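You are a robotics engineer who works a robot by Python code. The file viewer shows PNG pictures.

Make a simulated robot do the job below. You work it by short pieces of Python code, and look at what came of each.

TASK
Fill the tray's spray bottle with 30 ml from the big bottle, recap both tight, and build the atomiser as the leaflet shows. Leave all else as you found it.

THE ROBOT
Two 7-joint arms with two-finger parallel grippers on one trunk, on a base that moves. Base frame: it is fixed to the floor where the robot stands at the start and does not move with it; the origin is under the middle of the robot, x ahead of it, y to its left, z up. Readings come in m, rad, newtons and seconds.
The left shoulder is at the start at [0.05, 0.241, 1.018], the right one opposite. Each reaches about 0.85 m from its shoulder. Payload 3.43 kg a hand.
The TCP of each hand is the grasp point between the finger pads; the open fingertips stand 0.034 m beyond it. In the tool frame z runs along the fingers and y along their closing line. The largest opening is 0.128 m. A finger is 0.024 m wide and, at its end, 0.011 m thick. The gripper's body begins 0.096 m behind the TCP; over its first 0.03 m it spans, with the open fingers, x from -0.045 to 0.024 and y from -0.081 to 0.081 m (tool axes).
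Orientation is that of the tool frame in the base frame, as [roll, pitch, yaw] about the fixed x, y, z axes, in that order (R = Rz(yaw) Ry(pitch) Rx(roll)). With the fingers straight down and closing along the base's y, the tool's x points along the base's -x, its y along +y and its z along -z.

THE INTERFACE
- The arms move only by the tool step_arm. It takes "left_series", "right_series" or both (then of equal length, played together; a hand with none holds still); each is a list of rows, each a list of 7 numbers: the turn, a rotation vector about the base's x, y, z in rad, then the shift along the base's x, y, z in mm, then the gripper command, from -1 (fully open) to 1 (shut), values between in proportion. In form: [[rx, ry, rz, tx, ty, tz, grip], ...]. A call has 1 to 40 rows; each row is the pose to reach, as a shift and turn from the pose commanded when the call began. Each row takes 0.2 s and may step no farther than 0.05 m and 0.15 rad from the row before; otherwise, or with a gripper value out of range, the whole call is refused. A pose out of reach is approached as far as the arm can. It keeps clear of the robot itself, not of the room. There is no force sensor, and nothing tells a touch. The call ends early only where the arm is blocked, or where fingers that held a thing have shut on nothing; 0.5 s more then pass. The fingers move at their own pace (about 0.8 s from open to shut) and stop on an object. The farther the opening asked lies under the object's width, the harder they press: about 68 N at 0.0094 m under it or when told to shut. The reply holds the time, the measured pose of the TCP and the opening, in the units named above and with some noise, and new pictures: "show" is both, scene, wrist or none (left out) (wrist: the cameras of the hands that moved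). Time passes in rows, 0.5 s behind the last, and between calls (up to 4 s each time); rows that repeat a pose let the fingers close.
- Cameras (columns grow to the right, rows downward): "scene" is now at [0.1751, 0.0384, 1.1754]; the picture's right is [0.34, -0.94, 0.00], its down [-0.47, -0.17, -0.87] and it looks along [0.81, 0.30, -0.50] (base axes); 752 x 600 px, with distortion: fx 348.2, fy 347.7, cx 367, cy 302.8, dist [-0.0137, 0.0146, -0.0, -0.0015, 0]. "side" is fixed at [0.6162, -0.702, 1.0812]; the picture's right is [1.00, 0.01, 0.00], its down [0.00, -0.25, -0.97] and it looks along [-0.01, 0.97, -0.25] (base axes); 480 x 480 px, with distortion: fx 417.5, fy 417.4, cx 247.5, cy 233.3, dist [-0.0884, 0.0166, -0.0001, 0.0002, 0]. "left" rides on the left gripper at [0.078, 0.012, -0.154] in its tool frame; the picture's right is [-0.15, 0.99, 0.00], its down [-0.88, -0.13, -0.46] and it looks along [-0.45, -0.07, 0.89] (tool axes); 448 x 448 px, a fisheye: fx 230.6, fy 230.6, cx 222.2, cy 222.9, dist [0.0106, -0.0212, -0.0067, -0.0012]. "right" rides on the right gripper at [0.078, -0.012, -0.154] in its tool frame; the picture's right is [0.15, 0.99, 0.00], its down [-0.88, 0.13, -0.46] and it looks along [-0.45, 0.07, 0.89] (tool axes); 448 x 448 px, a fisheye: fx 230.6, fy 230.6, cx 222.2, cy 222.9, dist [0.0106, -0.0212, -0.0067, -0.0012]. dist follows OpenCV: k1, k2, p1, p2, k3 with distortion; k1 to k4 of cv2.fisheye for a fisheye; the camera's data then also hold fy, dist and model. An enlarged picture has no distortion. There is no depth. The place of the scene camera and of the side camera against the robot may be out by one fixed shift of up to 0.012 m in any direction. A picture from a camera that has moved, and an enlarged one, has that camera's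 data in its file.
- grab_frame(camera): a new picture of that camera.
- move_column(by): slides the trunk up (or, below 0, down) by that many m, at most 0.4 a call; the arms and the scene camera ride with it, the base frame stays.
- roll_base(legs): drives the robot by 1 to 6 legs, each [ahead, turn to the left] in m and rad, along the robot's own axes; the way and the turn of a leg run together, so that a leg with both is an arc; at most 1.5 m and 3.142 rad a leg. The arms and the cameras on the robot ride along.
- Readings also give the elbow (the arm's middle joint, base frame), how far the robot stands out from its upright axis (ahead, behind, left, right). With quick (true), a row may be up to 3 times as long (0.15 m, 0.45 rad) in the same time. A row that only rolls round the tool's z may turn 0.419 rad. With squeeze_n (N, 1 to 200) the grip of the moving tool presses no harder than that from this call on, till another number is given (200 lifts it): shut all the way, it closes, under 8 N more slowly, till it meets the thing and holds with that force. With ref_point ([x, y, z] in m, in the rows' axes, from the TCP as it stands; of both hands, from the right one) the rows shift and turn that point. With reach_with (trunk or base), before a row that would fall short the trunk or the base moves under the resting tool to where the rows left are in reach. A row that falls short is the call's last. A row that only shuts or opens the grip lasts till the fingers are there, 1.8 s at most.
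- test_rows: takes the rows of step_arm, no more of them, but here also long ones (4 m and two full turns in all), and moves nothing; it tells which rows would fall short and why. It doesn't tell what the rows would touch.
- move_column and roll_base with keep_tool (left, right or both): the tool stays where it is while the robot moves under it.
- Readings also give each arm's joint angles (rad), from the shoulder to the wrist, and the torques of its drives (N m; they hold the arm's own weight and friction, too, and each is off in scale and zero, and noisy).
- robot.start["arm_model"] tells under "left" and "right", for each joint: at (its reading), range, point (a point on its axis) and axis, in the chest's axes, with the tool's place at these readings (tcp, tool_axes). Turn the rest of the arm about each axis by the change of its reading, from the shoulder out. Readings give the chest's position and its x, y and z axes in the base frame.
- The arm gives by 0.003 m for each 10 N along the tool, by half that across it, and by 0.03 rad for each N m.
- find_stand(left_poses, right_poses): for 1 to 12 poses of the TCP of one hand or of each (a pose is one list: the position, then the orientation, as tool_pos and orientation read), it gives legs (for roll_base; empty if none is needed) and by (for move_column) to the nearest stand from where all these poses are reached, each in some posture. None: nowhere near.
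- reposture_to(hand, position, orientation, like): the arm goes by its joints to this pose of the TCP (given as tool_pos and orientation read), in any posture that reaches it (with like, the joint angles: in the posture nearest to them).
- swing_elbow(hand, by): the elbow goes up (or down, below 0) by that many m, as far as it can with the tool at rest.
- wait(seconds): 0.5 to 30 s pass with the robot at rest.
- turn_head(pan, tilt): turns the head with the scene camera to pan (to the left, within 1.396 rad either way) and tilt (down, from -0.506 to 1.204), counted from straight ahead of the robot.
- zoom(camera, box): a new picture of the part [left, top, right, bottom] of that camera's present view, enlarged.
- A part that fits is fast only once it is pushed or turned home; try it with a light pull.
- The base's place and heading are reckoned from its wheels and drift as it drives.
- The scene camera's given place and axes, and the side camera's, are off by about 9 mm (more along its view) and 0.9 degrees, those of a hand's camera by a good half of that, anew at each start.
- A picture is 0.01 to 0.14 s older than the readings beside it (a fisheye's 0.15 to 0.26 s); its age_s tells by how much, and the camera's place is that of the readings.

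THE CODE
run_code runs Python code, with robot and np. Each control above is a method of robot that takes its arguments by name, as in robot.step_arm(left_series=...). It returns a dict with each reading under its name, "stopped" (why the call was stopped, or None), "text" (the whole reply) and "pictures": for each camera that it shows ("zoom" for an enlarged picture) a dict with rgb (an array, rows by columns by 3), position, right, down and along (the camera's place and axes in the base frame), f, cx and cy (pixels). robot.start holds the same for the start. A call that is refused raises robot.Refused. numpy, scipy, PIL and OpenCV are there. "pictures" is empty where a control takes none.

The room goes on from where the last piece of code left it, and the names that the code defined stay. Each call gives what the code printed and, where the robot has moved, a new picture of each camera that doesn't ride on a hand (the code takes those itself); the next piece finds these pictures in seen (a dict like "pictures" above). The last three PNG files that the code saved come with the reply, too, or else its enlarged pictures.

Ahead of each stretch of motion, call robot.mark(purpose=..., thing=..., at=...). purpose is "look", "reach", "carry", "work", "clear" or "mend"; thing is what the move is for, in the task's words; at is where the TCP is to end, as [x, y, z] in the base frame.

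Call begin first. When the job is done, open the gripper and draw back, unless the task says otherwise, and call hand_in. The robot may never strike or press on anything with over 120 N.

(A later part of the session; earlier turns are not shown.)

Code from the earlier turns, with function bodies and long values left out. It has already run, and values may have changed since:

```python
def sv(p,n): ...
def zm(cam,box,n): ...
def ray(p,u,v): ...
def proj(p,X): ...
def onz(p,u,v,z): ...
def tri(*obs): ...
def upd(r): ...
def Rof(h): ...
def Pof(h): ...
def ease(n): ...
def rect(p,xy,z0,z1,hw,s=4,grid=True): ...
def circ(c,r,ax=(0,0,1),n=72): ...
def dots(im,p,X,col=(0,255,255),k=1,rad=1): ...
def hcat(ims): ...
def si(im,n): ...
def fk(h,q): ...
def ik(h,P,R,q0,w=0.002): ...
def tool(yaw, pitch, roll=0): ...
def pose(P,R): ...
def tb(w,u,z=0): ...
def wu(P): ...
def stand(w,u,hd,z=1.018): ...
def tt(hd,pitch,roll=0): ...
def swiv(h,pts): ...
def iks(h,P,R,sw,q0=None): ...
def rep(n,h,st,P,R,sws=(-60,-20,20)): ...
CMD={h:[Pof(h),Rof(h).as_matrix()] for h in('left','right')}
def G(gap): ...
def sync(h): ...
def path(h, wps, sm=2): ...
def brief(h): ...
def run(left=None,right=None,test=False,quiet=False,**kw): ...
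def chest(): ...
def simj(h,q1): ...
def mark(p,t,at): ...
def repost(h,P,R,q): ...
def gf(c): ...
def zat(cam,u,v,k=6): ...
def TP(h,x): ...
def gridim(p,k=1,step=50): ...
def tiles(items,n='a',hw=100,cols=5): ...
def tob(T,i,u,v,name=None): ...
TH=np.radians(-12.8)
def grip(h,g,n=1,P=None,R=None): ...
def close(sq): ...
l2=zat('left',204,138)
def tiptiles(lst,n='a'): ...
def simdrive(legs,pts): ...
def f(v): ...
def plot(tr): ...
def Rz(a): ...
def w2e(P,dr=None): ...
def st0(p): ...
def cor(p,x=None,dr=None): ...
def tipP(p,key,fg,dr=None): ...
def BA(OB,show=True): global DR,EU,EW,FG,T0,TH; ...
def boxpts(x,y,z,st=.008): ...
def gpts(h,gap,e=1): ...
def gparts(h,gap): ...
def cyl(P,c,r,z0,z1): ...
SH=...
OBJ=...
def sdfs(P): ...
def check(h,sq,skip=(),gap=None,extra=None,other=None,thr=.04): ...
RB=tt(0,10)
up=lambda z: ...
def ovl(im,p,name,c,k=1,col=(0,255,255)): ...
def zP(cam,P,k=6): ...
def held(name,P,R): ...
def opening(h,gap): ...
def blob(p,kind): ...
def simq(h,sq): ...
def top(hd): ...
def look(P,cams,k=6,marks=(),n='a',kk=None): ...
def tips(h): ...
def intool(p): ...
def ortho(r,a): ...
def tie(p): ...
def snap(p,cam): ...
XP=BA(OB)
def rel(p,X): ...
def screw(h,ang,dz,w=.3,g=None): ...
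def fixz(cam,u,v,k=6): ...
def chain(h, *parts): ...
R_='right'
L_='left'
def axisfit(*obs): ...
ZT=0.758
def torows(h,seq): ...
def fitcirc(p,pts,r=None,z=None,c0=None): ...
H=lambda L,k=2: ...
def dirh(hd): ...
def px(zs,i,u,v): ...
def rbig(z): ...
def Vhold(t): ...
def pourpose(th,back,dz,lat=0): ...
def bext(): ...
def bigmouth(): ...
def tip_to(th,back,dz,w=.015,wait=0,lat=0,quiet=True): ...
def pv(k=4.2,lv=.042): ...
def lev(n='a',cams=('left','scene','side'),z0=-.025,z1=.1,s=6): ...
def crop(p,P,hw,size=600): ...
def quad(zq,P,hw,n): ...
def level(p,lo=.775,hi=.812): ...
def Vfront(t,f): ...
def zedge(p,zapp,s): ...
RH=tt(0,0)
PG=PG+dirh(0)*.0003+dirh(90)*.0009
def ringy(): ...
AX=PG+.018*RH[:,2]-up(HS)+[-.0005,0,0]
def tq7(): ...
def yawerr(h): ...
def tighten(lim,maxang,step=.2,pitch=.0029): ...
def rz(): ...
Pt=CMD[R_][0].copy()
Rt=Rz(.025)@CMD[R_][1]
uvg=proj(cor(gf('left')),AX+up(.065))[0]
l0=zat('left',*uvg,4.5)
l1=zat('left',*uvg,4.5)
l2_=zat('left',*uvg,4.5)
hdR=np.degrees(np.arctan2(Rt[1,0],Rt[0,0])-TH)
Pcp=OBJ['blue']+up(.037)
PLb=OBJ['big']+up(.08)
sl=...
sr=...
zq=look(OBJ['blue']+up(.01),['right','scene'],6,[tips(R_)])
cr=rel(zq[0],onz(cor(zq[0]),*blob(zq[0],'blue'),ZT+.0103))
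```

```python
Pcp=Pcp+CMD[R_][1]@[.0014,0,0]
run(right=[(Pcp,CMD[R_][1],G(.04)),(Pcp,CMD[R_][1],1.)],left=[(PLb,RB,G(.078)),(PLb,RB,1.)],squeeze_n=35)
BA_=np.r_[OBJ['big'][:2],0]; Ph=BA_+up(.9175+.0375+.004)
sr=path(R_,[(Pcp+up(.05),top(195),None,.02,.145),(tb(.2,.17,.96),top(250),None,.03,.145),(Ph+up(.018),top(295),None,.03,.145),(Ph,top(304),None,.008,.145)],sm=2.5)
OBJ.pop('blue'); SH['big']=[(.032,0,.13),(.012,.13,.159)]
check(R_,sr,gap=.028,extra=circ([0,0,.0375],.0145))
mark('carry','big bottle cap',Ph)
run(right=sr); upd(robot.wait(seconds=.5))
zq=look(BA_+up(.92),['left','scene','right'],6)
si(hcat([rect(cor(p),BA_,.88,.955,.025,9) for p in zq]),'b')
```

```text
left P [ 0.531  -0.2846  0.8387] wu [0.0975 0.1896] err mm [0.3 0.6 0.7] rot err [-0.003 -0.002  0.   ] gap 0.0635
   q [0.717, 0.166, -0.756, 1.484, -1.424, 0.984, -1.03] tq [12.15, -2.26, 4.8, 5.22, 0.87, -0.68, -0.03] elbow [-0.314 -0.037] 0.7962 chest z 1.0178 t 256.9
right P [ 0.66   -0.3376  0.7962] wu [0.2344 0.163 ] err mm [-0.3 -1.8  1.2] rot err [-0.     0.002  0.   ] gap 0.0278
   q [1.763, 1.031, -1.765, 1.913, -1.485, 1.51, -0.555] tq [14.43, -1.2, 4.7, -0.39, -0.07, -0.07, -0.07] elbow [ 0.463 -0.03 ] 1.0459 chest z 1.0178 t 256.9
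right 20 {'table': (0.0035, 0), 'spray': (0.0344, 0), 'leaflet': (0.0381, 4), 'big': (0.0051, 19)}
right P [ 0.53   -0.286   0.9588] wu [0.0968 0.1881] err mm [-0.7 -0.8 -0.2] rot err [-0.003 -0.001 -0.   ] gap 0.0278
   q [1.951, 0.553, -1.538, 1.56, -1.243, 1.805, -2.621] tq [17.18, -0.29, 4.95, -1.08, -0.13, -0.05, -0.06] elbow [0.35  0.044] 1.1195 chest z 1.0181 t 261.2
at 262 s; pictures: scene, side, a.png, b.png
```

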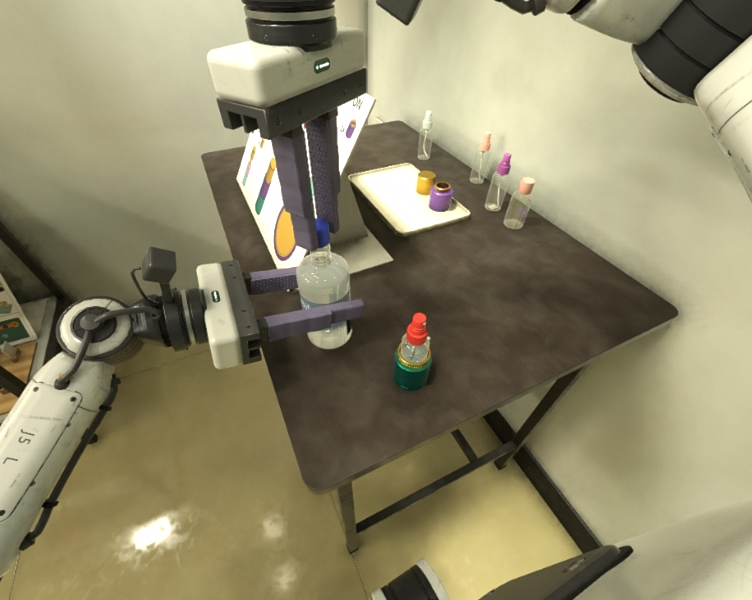

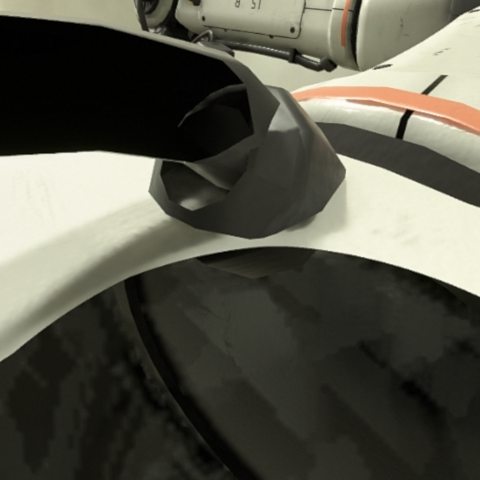

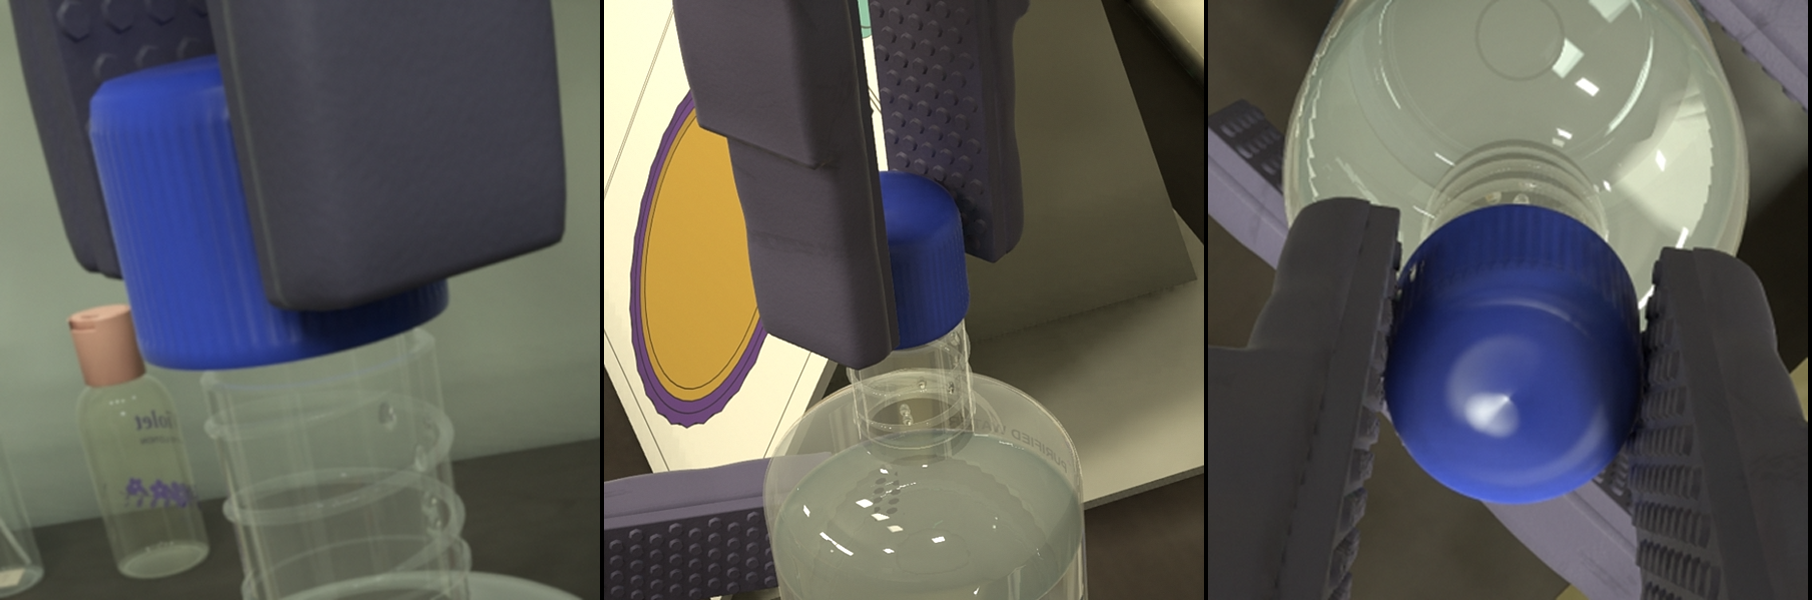

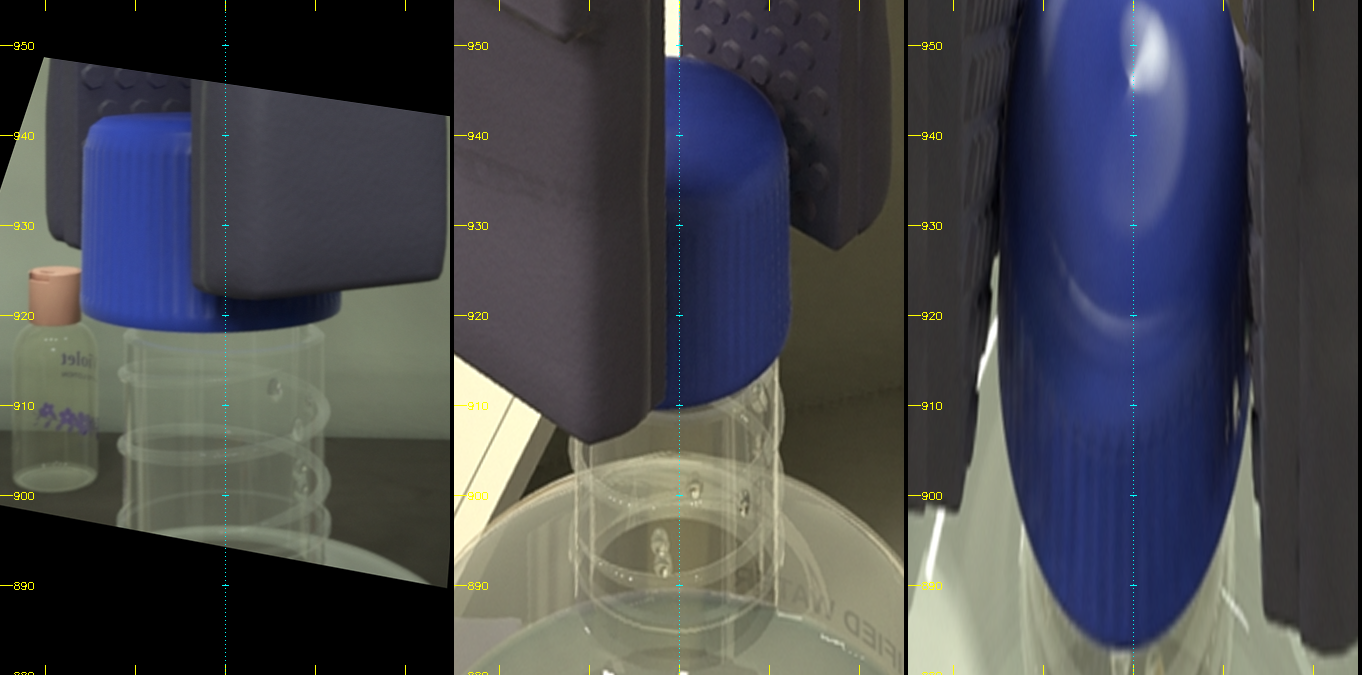

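```python
A3=BA_+dirh(0)*.0011-dirh(90)*.0013
mark('work','big bottle cap',A3+up(.938))
run(right=path(R_,[(A3+up(.9575),None,None,.003),(A3+up(.9402),None,None,.005)],sm=1.5)); brief(L_)
uvb=proj(cor(gf('left')),BA_+up(.905))[0]; a=zat('left',*uvb,6)
if Pof(R_)[2]<.9465:
    s=screw(R_,-5.2,-.0018); R0_=CMD[R_][1]; e=np.array([-.0008,0,0]); s=[(p+R0_@e-R@e,R,g) for p,R,g in s]
    run(right=s); brief(L_)
b=zat('left',*uvb,6); si(hcat([gridim(a,2),gridim(b,2)]),'a')
```

```text
right P [ 0.5315 -0.2874  0.9453] wu [0.0985 0.187 ] err mm [-0.1 -0.7  5.1] rot err [-0.002  0.001 -0.002] gap 0.0278
   q [1.925, 0.572, -1.545, 1.593, -1.262, 1.778, -2.613] tq [13.06, -0.69, 2.14, -0.98, -0.78, -0.31, 0.0] elbow [0.355 0.044] 1.113 chest z 1.0182 t 263.2
left P [ 0.5312 -0.2845  0.8387] wu [0.0977 0.1898] err mm [0.5 0.7 0.7] rot err [-0.003 -0.002  0.001] gap 0.0635
   q [0.717, 0.166, -0.754, 1.482, -1.424, 0.984, -1.03] tq [11.98, -2.49, 4.51, 5.43, 1.13, -0.14, -0.04] elbow [-0.314 -0.035] 0.7963 chest z 1.0182 t 263.2
right P [ 0.5315 -0.2867  0.9425] wu [0.0984 0.1877] err mm [-0.6 -0.7  4.1] rot err [0.006 0.    0.002] gap 0.0278
   q [2.393, 0.443, -2.222, 1.606, -0.843, 1.381, 2.368] tq [12.59, -0.67, 2.25, -2.4, -0.32, 0.08, 0.02] elbow [ 0.323 -0.006] 1.2221 chest z 1.0185 t 267.6
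left P [ 0.5312 -0.2852  0.8388] wu [0.0978 0.1891] err mm [ 0.5 -0.   0.8] rot err [-0.001 -0.001  0.   ] gap 0.0635
   q [0.717, 0.166, -0.756, 1.485, -1.426, 0.984, -1.028] tq [13.15, -2.17, 4.38, 5.93, 1.1, -0.42, 0.05] elbow [-0.317 -0.038] 0.7948 chest z 1.0185 t 267.6
at 268 s; pictures: scene, side, a.png
```

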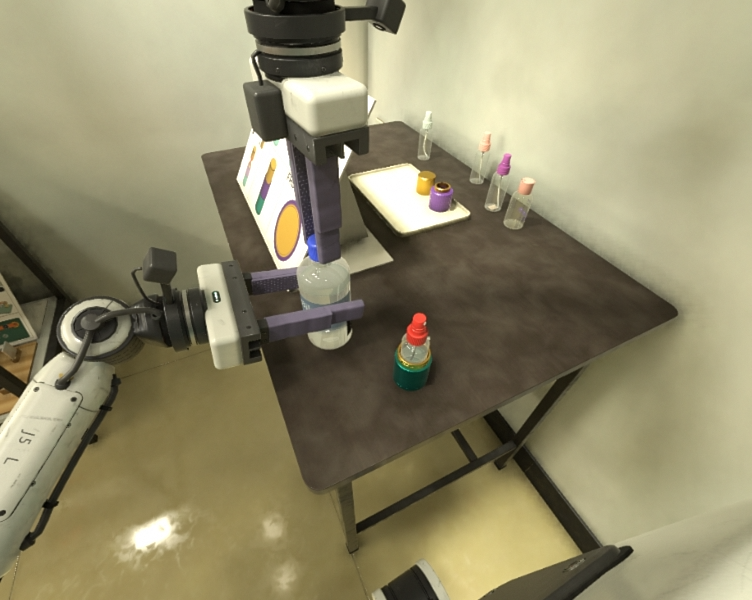

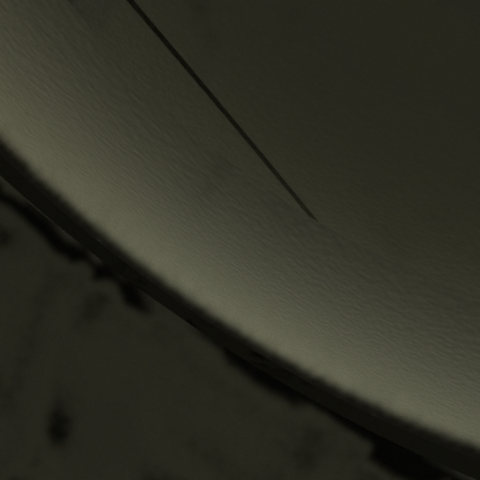

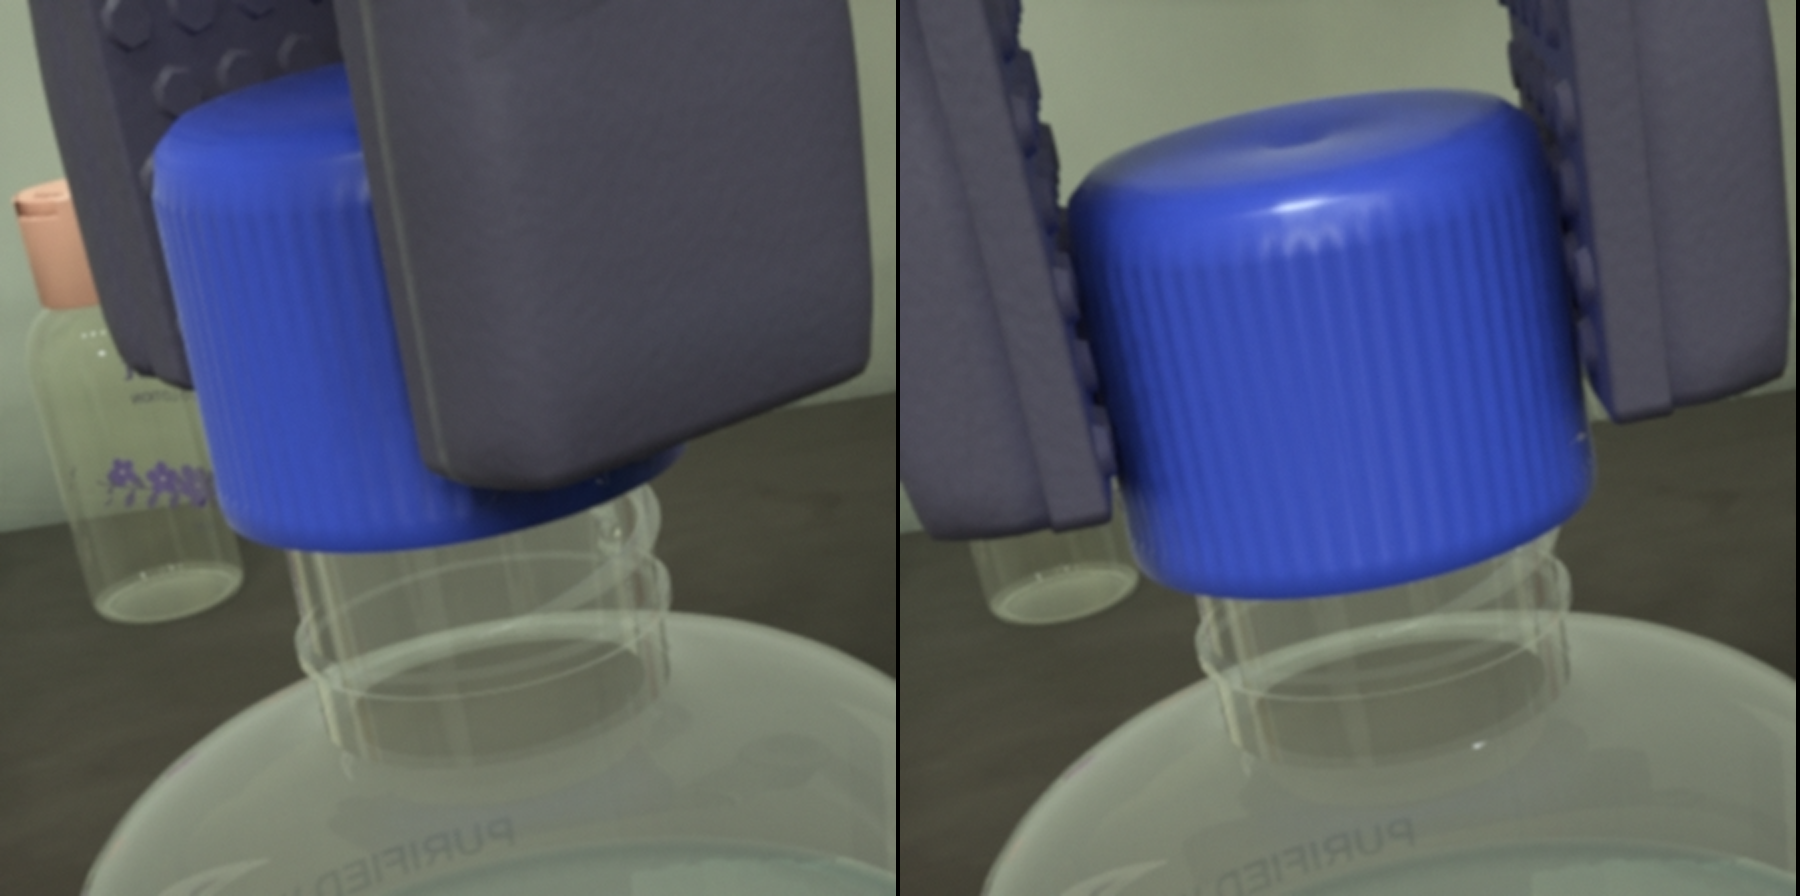

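```python
A3b=np.r_[(A3[:2]+CMD[R_][0][:2])/2-dirh(-56)[:2]*.0005,.9408]
sq=chain(R_,lambda:[(A3b+up(.0008),CMD[R_][1],1.)],lambda:grip(R_,G(.042)),lambda:screw(R_,4.6,-.0015,.38),lambda:grip(R_,1.))
run(right=sq,squeeze_n=65)
run(left=grip(L_,1.),squeeze_n=50,quiet=True)
run(right=screw(R_,-2.4,-.0018))
tighten(.5,1.9,pitch=.0037); brief(L_)
b=zat('left',*uvb,6); si(hcat([gridim(b,2),gridim(l2,2)]),'a')
```

```text
right P [ 0.5312 -0.2866  0.9418] wu [0.0981 0.1877] err mm [-0.4 -0.7  1.7] rot err [-0.001  0.007  0.001] gap 0.0269
   q [1.972, 0.576, -1.616, 1.6, -1.225, 1.73, -2.03] tq [17.28, -0.68, 4.19, -1.2, -0.16, 0.36, -0.05] elbow [0.354 0.039] 1.1226 chest z 1.0173 t 272.9
right P [ 0.5316 -0.2854  0.9413] wu [0.0983 0.189 ] err mm [-0.   0.5  3. ] rot err [ 0.003  0.006 -0.004] gap 0.0269
   q [2.145, 0.555, -1.861, 1.609, -1.089, 1.58, 0.314] tq [16.71, -0.63, 4.07, -2.08, -0.4, 0.71, -0.13] elbow [0.35  0.024] 1.1628 chest z 1.0189 t 276.2
0.2 tq7 0.0 q7 0.496 yaw err R,L -0.0 0.001 z 0.9396 gap 0.0269
0.4 tq7 -0.03 q7 0.691 yaw err R,L -0.001 0.0 z 0.9395 gap 0.0267
0.6 tq7 -0.05 q7 0.888 yaw err R,L -0.002 0.001 z 0.9394 gap 0.0267
0.8 tq7 0.0 q7 1.066 yaw err R,L -0.002 -0.003 z 0.9392 gap 0.0267
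1.0 tq7 -0.08 q7 1.257 yaw err R,L 0.004 0.0 z 0.9391 gap 0.0267
1.2 tq7 0.01 q7 1.442 yaw err R,L 0.005 -0.0 z 0.9397 gap 0.0267
1.4 tq7 0.01 q7 1.635 yaw err R,L 0.003 0.001 z 0.9396 gap 0.0267
1.6 tq7 0.31 q7 1.815 yaw err R,L 0.011 -0.006 z 0.9395 gap 0.0267
1.8 tq7 0.62 q7 1.977 yaw err R,L 0.027 -0.014 z 0.9394 gap 0.0267
left P [ 0.5314 -0.2849  0.8388] wu [0.098  0.1894] err mm [0.7 0.3 0.8] rot err [-0.004 -0.001 -0.014] gap 0.0634
   q [0.724, 0.161, -0.754, 1.466, -1.41, 1.004, -1.044] tq [12.85, -1.89, 4.91, 4.98, 0.88, -0.47, 0.01] elbow [-0.313 -0.037] 0.799 chest z 1.0193 t 281.9
at 282 s; pictures: scene, side, a.png
```

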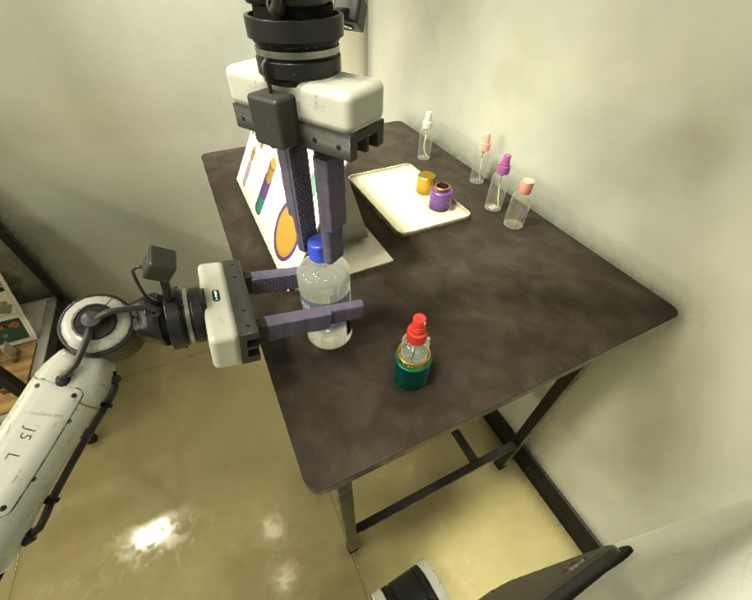

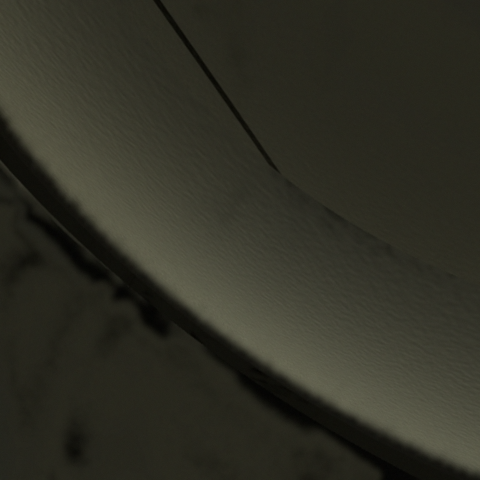

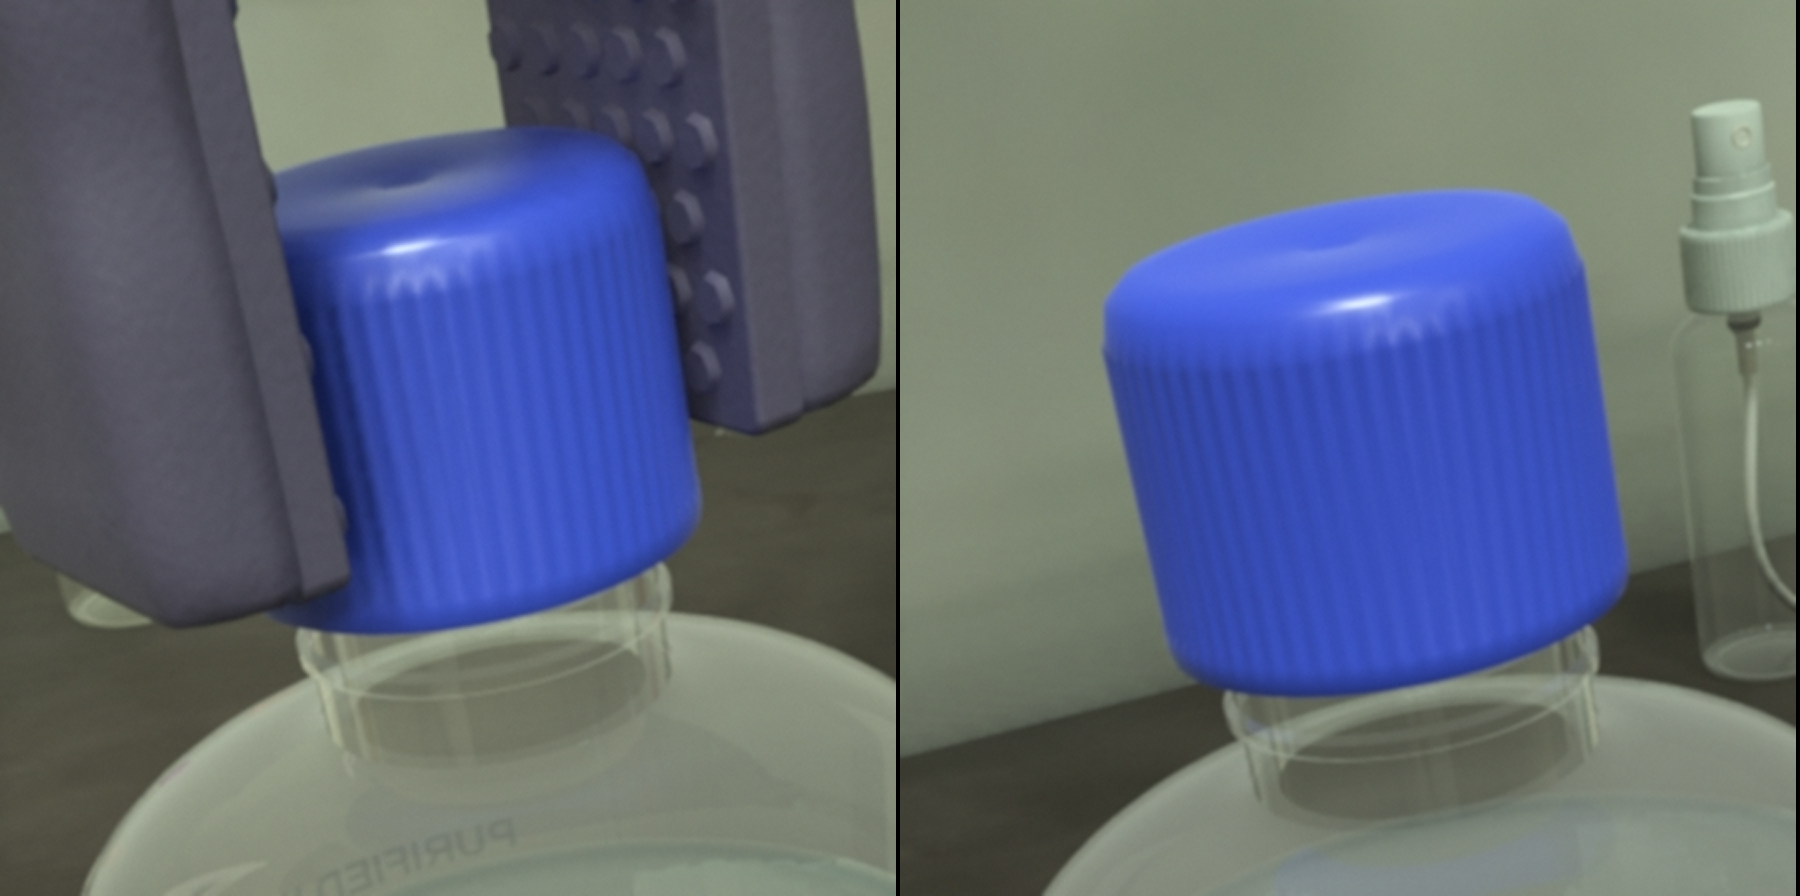

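```python
r0=rz()
tighten(.85,.23,step=.08,pitch=.0037); brief(L_)
r1=rz(); b2=zat('left',*uvb,6); si(hcat([r0['rgb'],r1['rgb'],b2['rgb']]),'a')
```

```text
0.08 tq7 0.75 q7 2.054 yaw err R,L 0.024 -0.016 z 0.9394 gap 0.0267
0.16 tq7 0.69 q7 2.128 yaw err R,L 0.025 -0.02 z 0.9393 gap 0.0267
0.24 tq7 0.97 q7 2.19 yaw err R,L 0.038 -0.028 z 0.9389 gap 0.0267
left P [ 0.5307 -0.2872  0.8387] wu [0.0977 0.187 ] err mm [-0.  -2.   0.7] rot err [-0.002 -0.    -0.028] gap 0.0631
   q [0.73, 0.157, -0.752, 1.454, -1.4, 1.016, -1.056] tq [12.15, -2.01, 5.48, 5.13, 0.94, -0.7, 0.11] elbow [-0.315 -0.036] 0.7991 chest z 1.0193 t 283.3
at 283 s; pictures: scene, side, a.png
```

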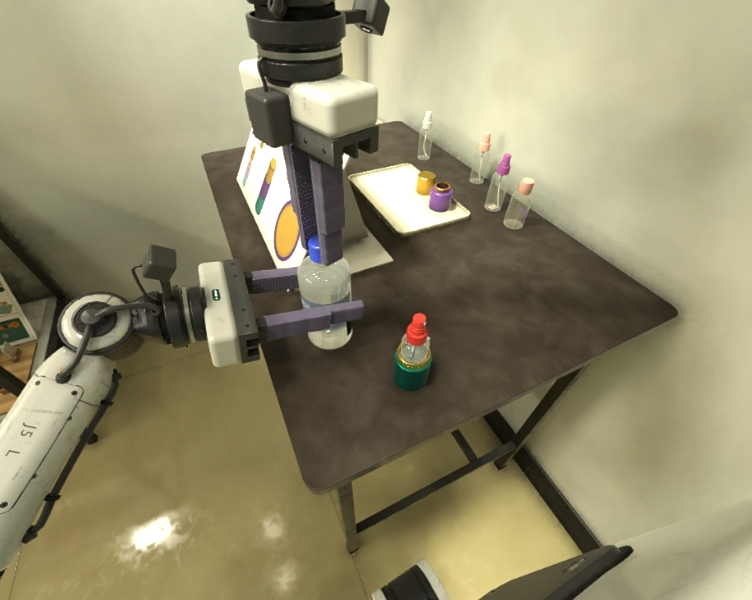

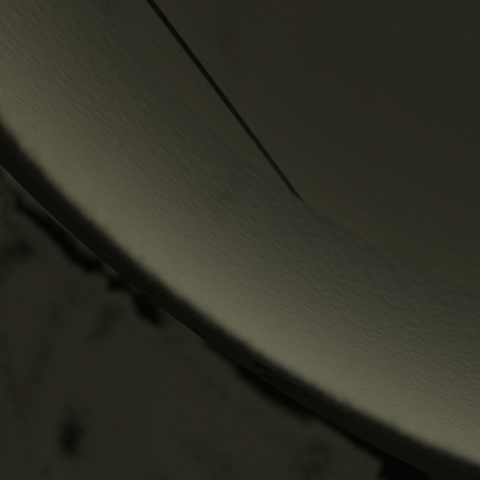

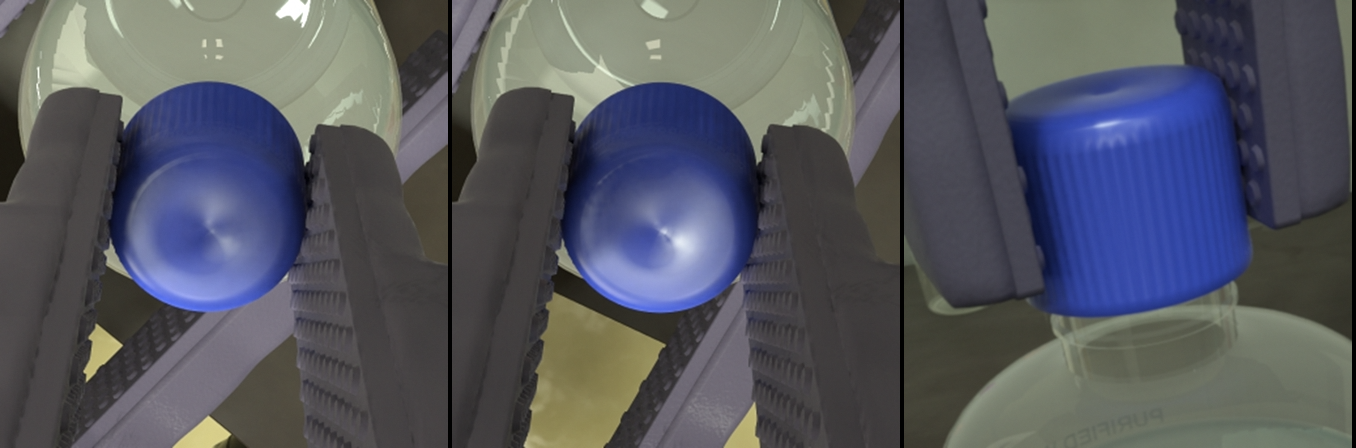

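```python
SH['big']=[(.032,0,.13),(.0145,.13,.164)]
zq=look(AX+up(.06),['left','scene'],5)
xy=axisfit(*[(p,*blob(p,'red')) for p in zq])
si(hcat([rect(cor(p),xy,ZT-.02,ZT+.13,.03,5) for p in zq]),'a')
ZTR=.761; OBJ['purple']=np.r_[XP['ptop'][:2],ZTR]; OBJ['gold']=np.r_[XP['goldtop'][:2],ZTR]; GRN0=np.r_[XP['gtop'][:2],ZTR]
OBJ['green']=np.r_[xy,ZT]; OBJ['spray']=OBJ['green']+up(.005)
RG=tt(0,20); PLg=OBJ['green']+up(.0235)-.014*RG[:,2]
Rq=tt(78,52); Pq=OBJ['purple']+up(.027)-.018*Rq[:,2]
Pc=CMD[R_][0].copy(); Rc_=Rz(.065)@CMD[R_][1]
sl=chain(L_,lambda:grip(L_,1.,2),lambda:grip(L_,G(.088)),lambda:path(L_,[(tb(.005,.189,.84),None,None,.025),(tb(.0,.09,.82),tt(0,15),G(.07),.035),(PLg-.07*dirh(0)+up(.012),RG,G(.068),.03),(PLg,None,None,.018)],sm=2))
sr=chain(R_,lambda:[(Pc+up(.002),Rc_,1.)],lambda:grip(R_,G(.05),2),lambda:path(R_,[(Pc+up(.035),None,None,.02),(tb(.26,.18,.96),tt(60,72),G(.066),.04),(tb(.39,.27,.89),tt(76,55),None,.04),(Pq-.055*Rq[:,2],Rq,None,.035),(Pq,None,None,.018)],sm=2.5))
check(L_,sl[3:],other=sr[3:]); check(R_,sr[3:],other=sl[3:]); run(left=sl,right=sr,test=True)
```

```text
axis [0.1682 0.0776] res mm [0. 0.]
left 16 {'leaflet': (0.0399, 0), 'big': (0.0068, 15), 'table': (0.0054, 15), 'green': (0.0114, 13), 'spray': (0.0177, 13)}
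right 22 {'big': (0.0096, 1), 'purple': (0.0102, 19), 'tray': (-0.002, 21), 'table': (0.01, 21), 'fourth': (0.0282, 20), 'third': (0.0286, 21), 'gold': (0.0366, 21)}
25 every row is in reach
at 283 s; pictures: scene, side, a.png
```

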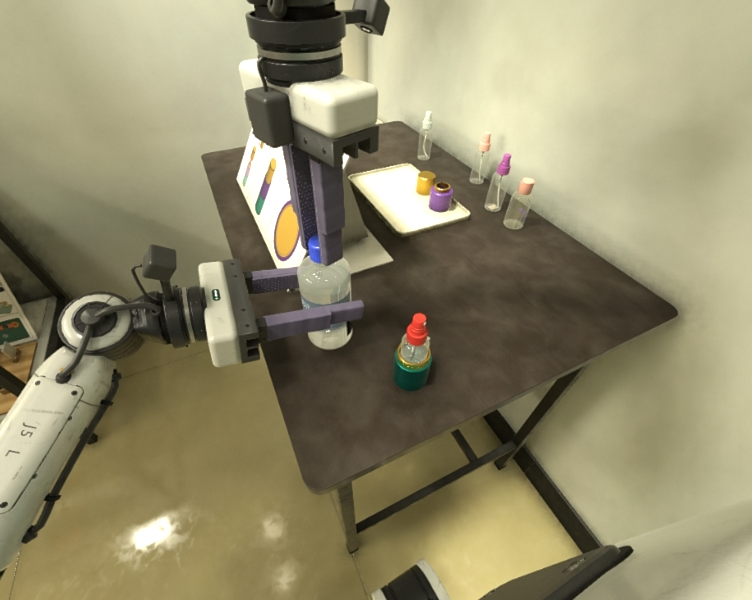

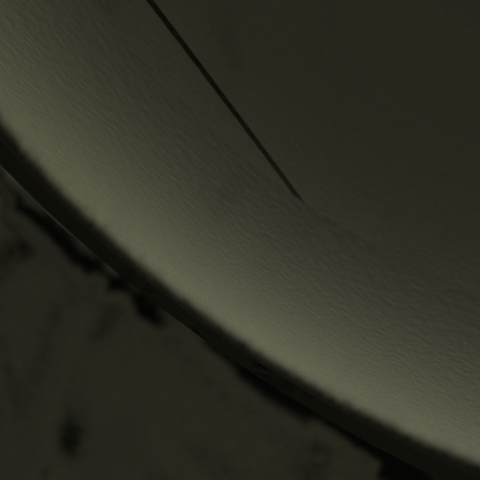

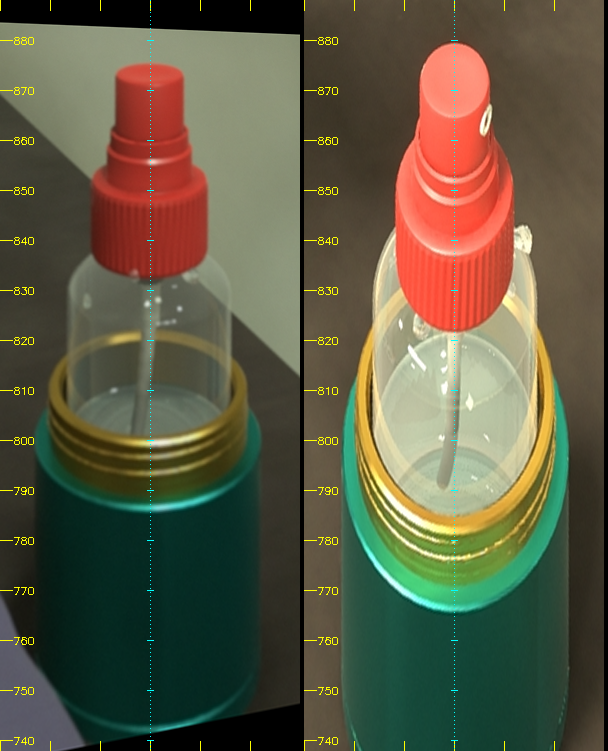

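```python
RG=tt(8,20); PLg=OBJ['green']+up(.0235)-.014*RG[:,2]
Pq=OBJ['purple']+up(.033)-.018*Rq[:,2]
sl=chain(L_,lambda:grip(L_,1.,2),lambda:grip(L_,G(.088)),lambda:path(L_,[(tb(.005,.189,.84),None,None,.025),(tb(.0,.08,.82),tt(5,15),G(.07),.035),(PLg-.07*dirh(8)+up(.012),RG,G(.068),.03),(PLg,None,None,.018)],sm=2))
sr=chain(R_,lambda:[(Pc+up(.002),Rc_,1.)],lambda:grip(R_,G(.05),2),lambda:path(R_,[(Pc+up(.035),None,None,.02),(tb(.26,.18,.96),tt(60,72),G(.062),.04),(tb(.39,.27,.89),tt(76,55),None,.04),(Pq-.055*Rq[:,2],Rq,None,.035),(Pq,None,None,.018)],sm=2.5))
check(L_,sl[3:],other=sr[3:]); check(R_,sr[3:],other=sl[3:])
mark('reach','atomiser sleeve',Pq)
run(left=sl,right=sr)
zq=look(OBJ['purple']+up(.03),['right','scene'],4,[circ(OBJ['purple']+up(.0485),.016,n=24),tips(R_)])
zs=look(OBJ['green']+up(.03),['left','scene'],4,[circ(OBJ['green']+up(.0533),.0196,n=24),tips(L_)],n='b')
```

```text
left 16 {'leaflet': (0.04, 0), 'big': (0.012, 1), 'table': (0.0054, 15), 'green': (0.0114, 13), 'spray': (0.0177, 13)}
right 22 {'big': (0.0096, 1), 'purple': (0.0082, 19), 'table': (0.016, 21), 'tray': (0.004, 21), 'fourth': (0.0282, 20), 'third': (0.03, 21), 'gold': (0.0358, 21)}
left P [ 0.5638 -0.4089  0.7848] wu [0.1541 0.0742] err mm [-1.4 -1.3 -1.5] rot err [0.002 0.001 0.004] gap 0.068
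   q [0.49, 0.161, -0.974, 1.915, -2.173, 0.86, -0.405] tq [8.63, -2.99, 3.78, 5.19, 0.32, -0.95, 0.01] elbow [-0.309 -0.096] 0.7516 chest z 1.0193 t 289.6
right P [ 0.893  -0.1411  0.8095] wu [0.4243 0.4014] err mm [1.1 0.3 1.3] rot err [-0.001 -0.002 -0.001] gap 0.0614
   q [1.878, 0.993, -2.138, 1.297, -1.756, 0.771, 0.723] tq [17.54, -3.68, 4.56, -1.16, -0.44, -0.82, -0.08] elbow [ 0.461 -0.027] 1.0645 chest z 1.0193 t 289.6
at 290 s; pictures: scene, side, a.png, b.png
```

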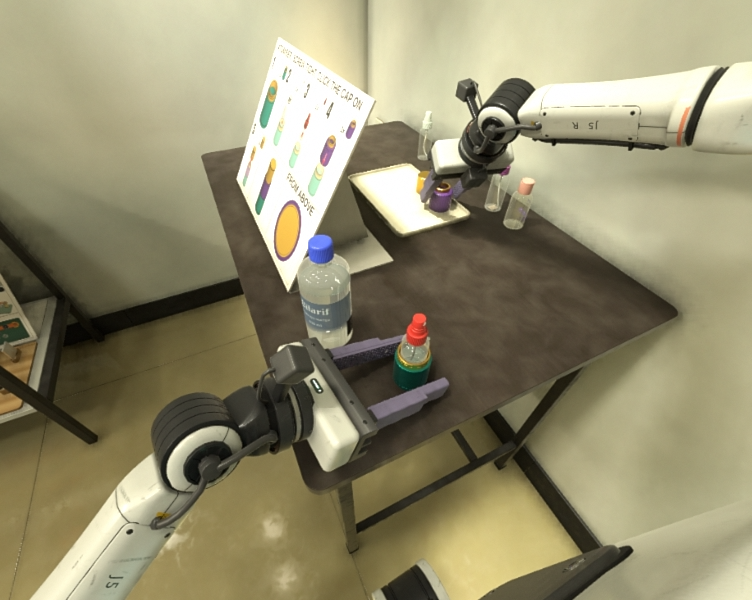

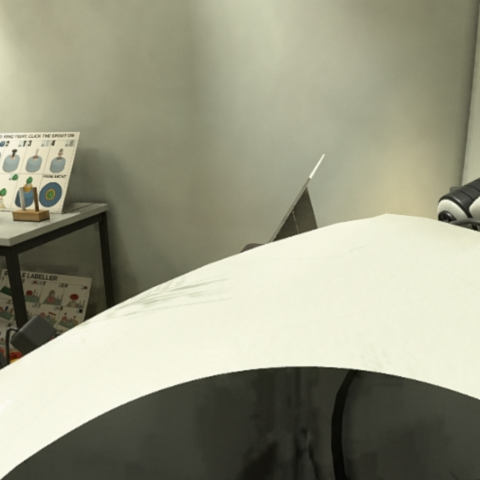

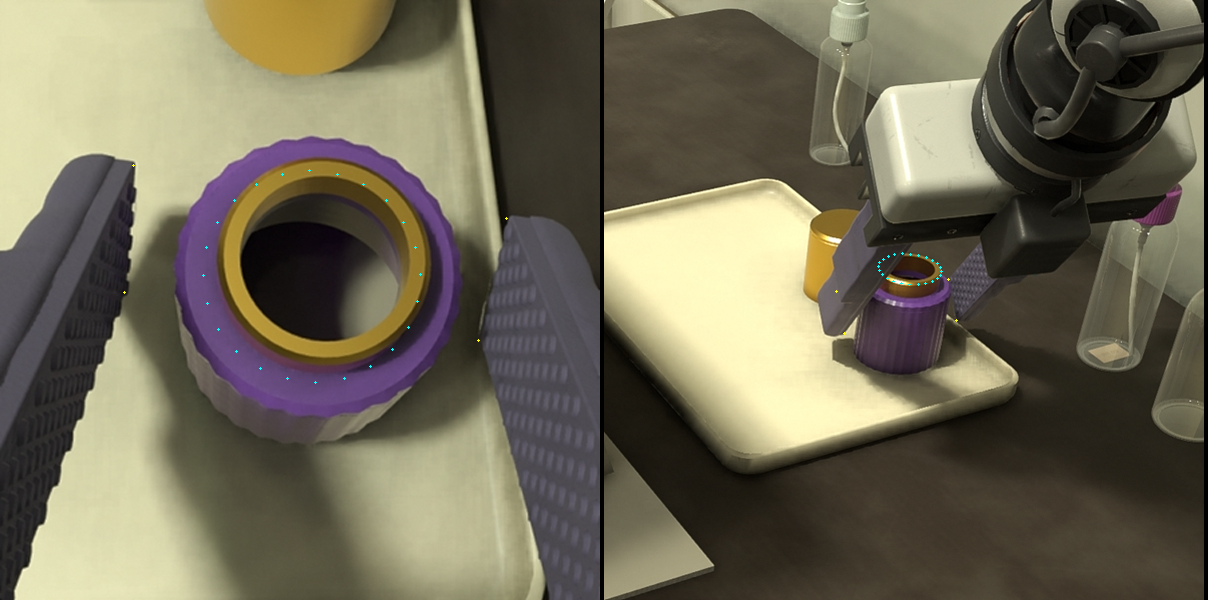

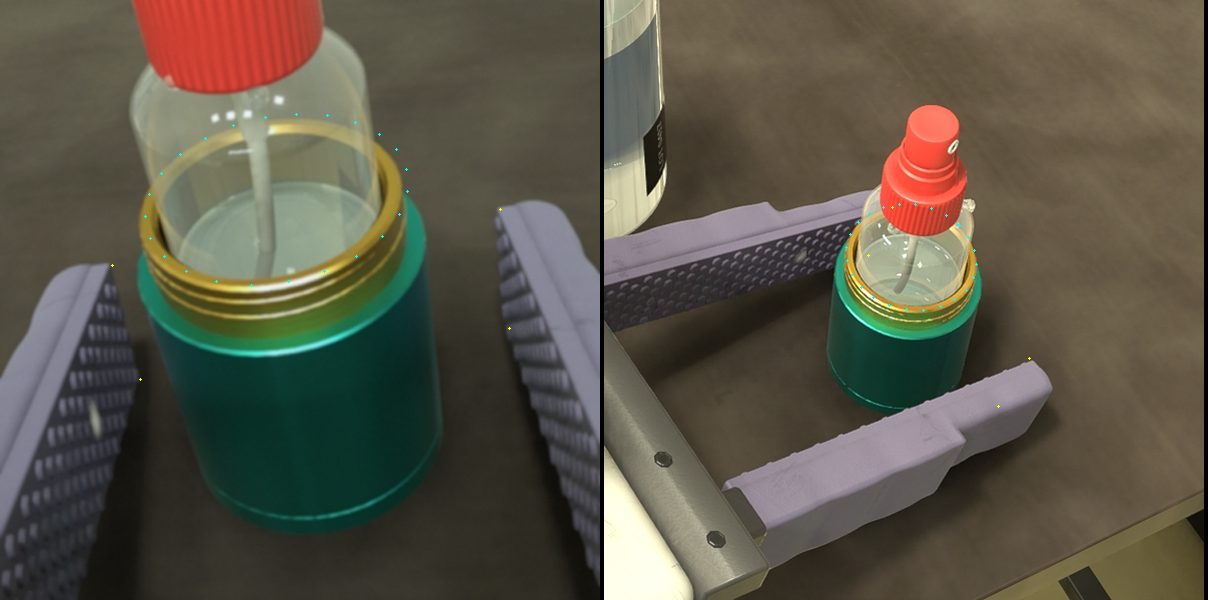

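```python
Xp=onz(*px(zq,0,325,260),ZTR+.0485); e=rel(zq[0],Xp); print(e)
Xg=onz(*px(zs,0,271,205),ZT+.0533); eg=rel(zs[0],Xg); print(eg)
Pq=Pq+Rq[:,1]*e[1]*.8; PLg=PLg+RG[:,1]*eg[1]*.8
run(left=[(PLg,RG,G(.06)),(PLg,RG,1.)],right=[(Pq,Rq,G(.058)),(Pq,Rq,1.)],squeeze_n=40)
zq=look(OBJ['purple']+up(.04),['right','scene'],5.5); zs=look(OBJ['green']+up(.05),['left','scene'],5,n='b')
```

```text
[0.0097 0.0004 0.0077]
[ 0.0288 -0.0018  0.0022]
left P [ 0.5648 -0.4076  0.7867] wu [0.1548 0.0757] err mm [-0.5 -1.5  0.4] rot err [ 0.    -0.001  0.004] gap 0.044
   q [0.496, 0.161, -0.972, 1.909, -2.166, 0.862, -0.408] tq [8.48, -3.68, 3.79, 5.19, 0.3, -0.88, 0.04] elbow [-0.308 -0.094] 0.7535 chest z 1.0193 t 290.9
right P [ 0.8933 -0.1408  0.808 ] wu [0.4246 0.4017] err mm [ 1.1  0.7 -0.2] rot err [-0.001 -0.002 -0.001] gap 0.0442
   q [1.874, 0.995, -2.138, 1.297, -1.756, 0.77, 0.723] tq [17.34, -3.48, 4.97, -1.08, -0.32, -0.79, -0.08] elbow [ 0.461 -0.027] 1.0645 chest z 1.0193 t 290.9
at 291 s; pictures: scene, side, a.png, b.png
```

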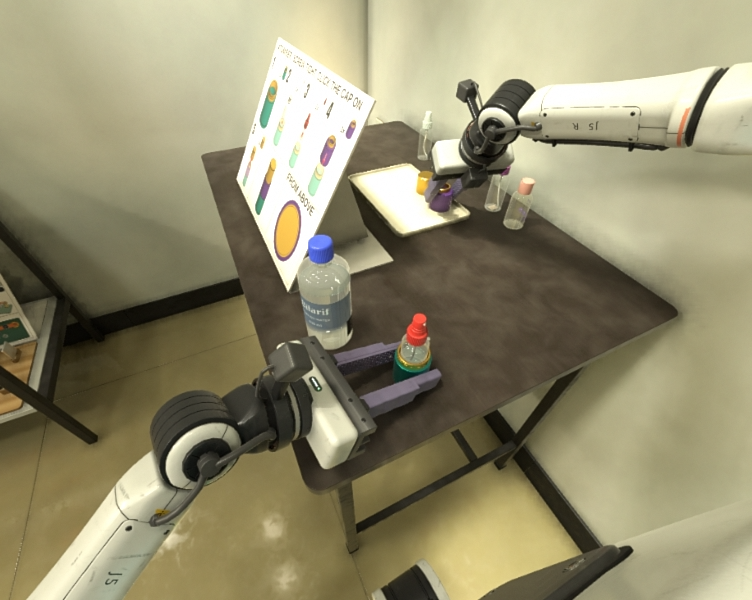

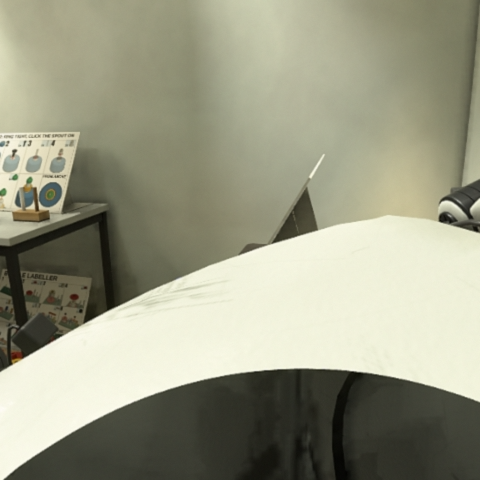

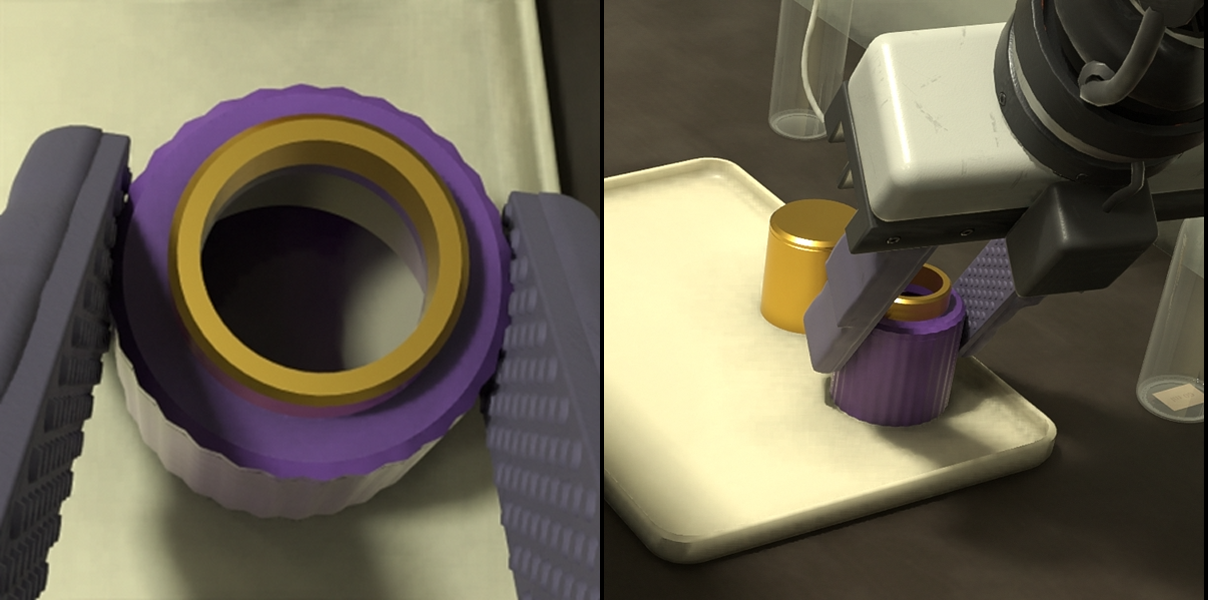

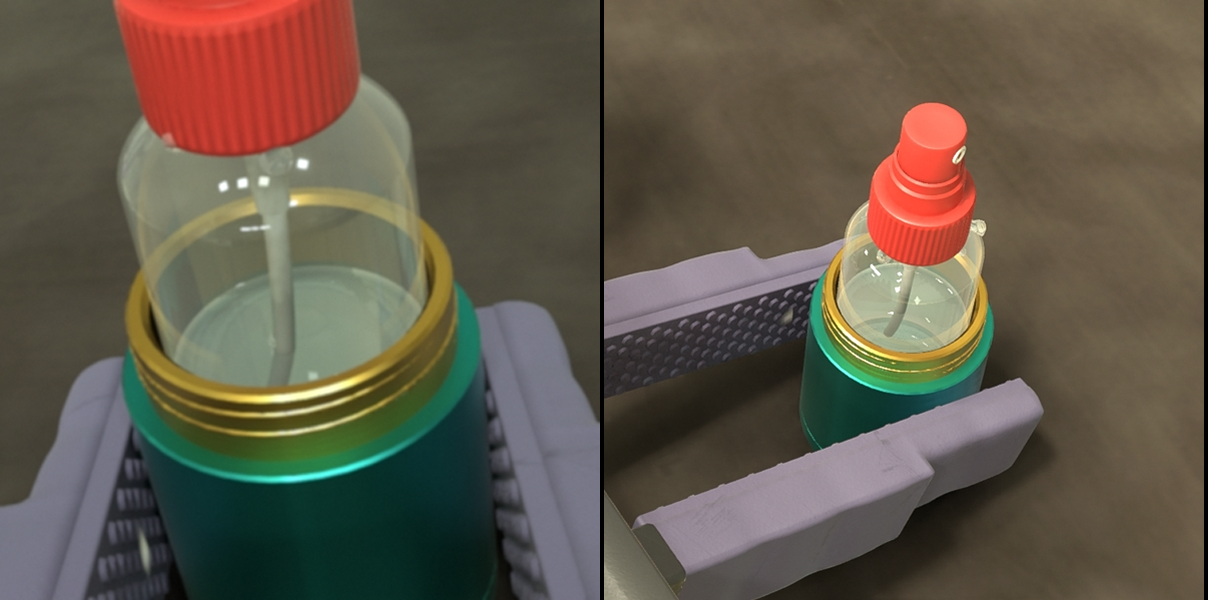

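```python
PT=rel(zq[0],onz(*px(zq,0,319,259),ZTR+.0485)); PT[1]=0; print(PT)
Xg,res=tri(px(zs,0,289,292),px(zs,1,904,293)); print(wu(Xg),Xg[2],res)
AG=np.r_[(Xg[:2]+OBJ['green'][:2])/2,0]; OBJ['green']=AG+up(ZT); OBJ['spray']=AG+up(ZT+.006)
Rq2=tt(160,52); PBt=PT-Rq.T@up(.0485)
def Pfor(zb,A=None): return (AG if A is None else A)+up(zb)-Rq2@PBt
hx=held('purple',Pq,Rq)
sr=path(R_,[(Pq+up(.04),None,None,.02),(tb(.36,.26,.91),tt(105,52),None,.04),(Pfor(.895),Rq2,None,.04),(Pfor(.88),None,None,.012),(Pfor(.838),None,None,.012)],sm=2.5)
check(R_,sr[:-5],gap=.044,skip=['purple'],extra=hx); check(R_,[(Pfor(.805),Rq2,1)],gap=.044,skip=['purple']); run(right=sr,test=True)
mark('carry','atomiser sleeve',Pfor(.807))
run(right=sr); upd(robot.wait(seconds=.5))
zq=look(AG+up(.845),['left','scene','right'],4.5,[circ(AG+up(.838),.0226,n=30),circ(AG+up(.8113),.0196,n=30)])
si(hcat([rect(cor(p),AG,.78,.90,.032,6) for p in zq[:2]]),'b')
```

```text
[0.0104 0.     0.007 ]
[0.1681 0.0781] 0.8103310518589832 [0.000680399113638025, 0.0006803991136380491]
right 17 {'table': (0.0071, 0), 'tray': (-0.0049, 0), 'gold': (0.0283, 0), 'third': (0.0315, 0), 'fourth': (0.0281, 1), 'spray': (0.0141, 16)}
right 1 {'spray': (0.0057, 0), 'green': (0.0067, 0), 'otherhand': (0.0178, 0)}
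22 every row is in reach
right P [ 0.5879 -0.4167  0.8866] wu [0.1792 0.0713] err mm [-1.1 -2.2  1. ] rot err [0.005 0.001 0.001] gap 0.0442
   q [2.056, 1.593, -1.834, 2.372, -1.168, 1.114, -0.41] tq [7.06, -4.43, 4.02, -0.32, 0.07, -0.93, -0.01] elbow [ 0.526 -0.187] 1.0183 chest z 1.0193 t 295.6
at 296 s; pictures: scene, side, a.png, b.png
```

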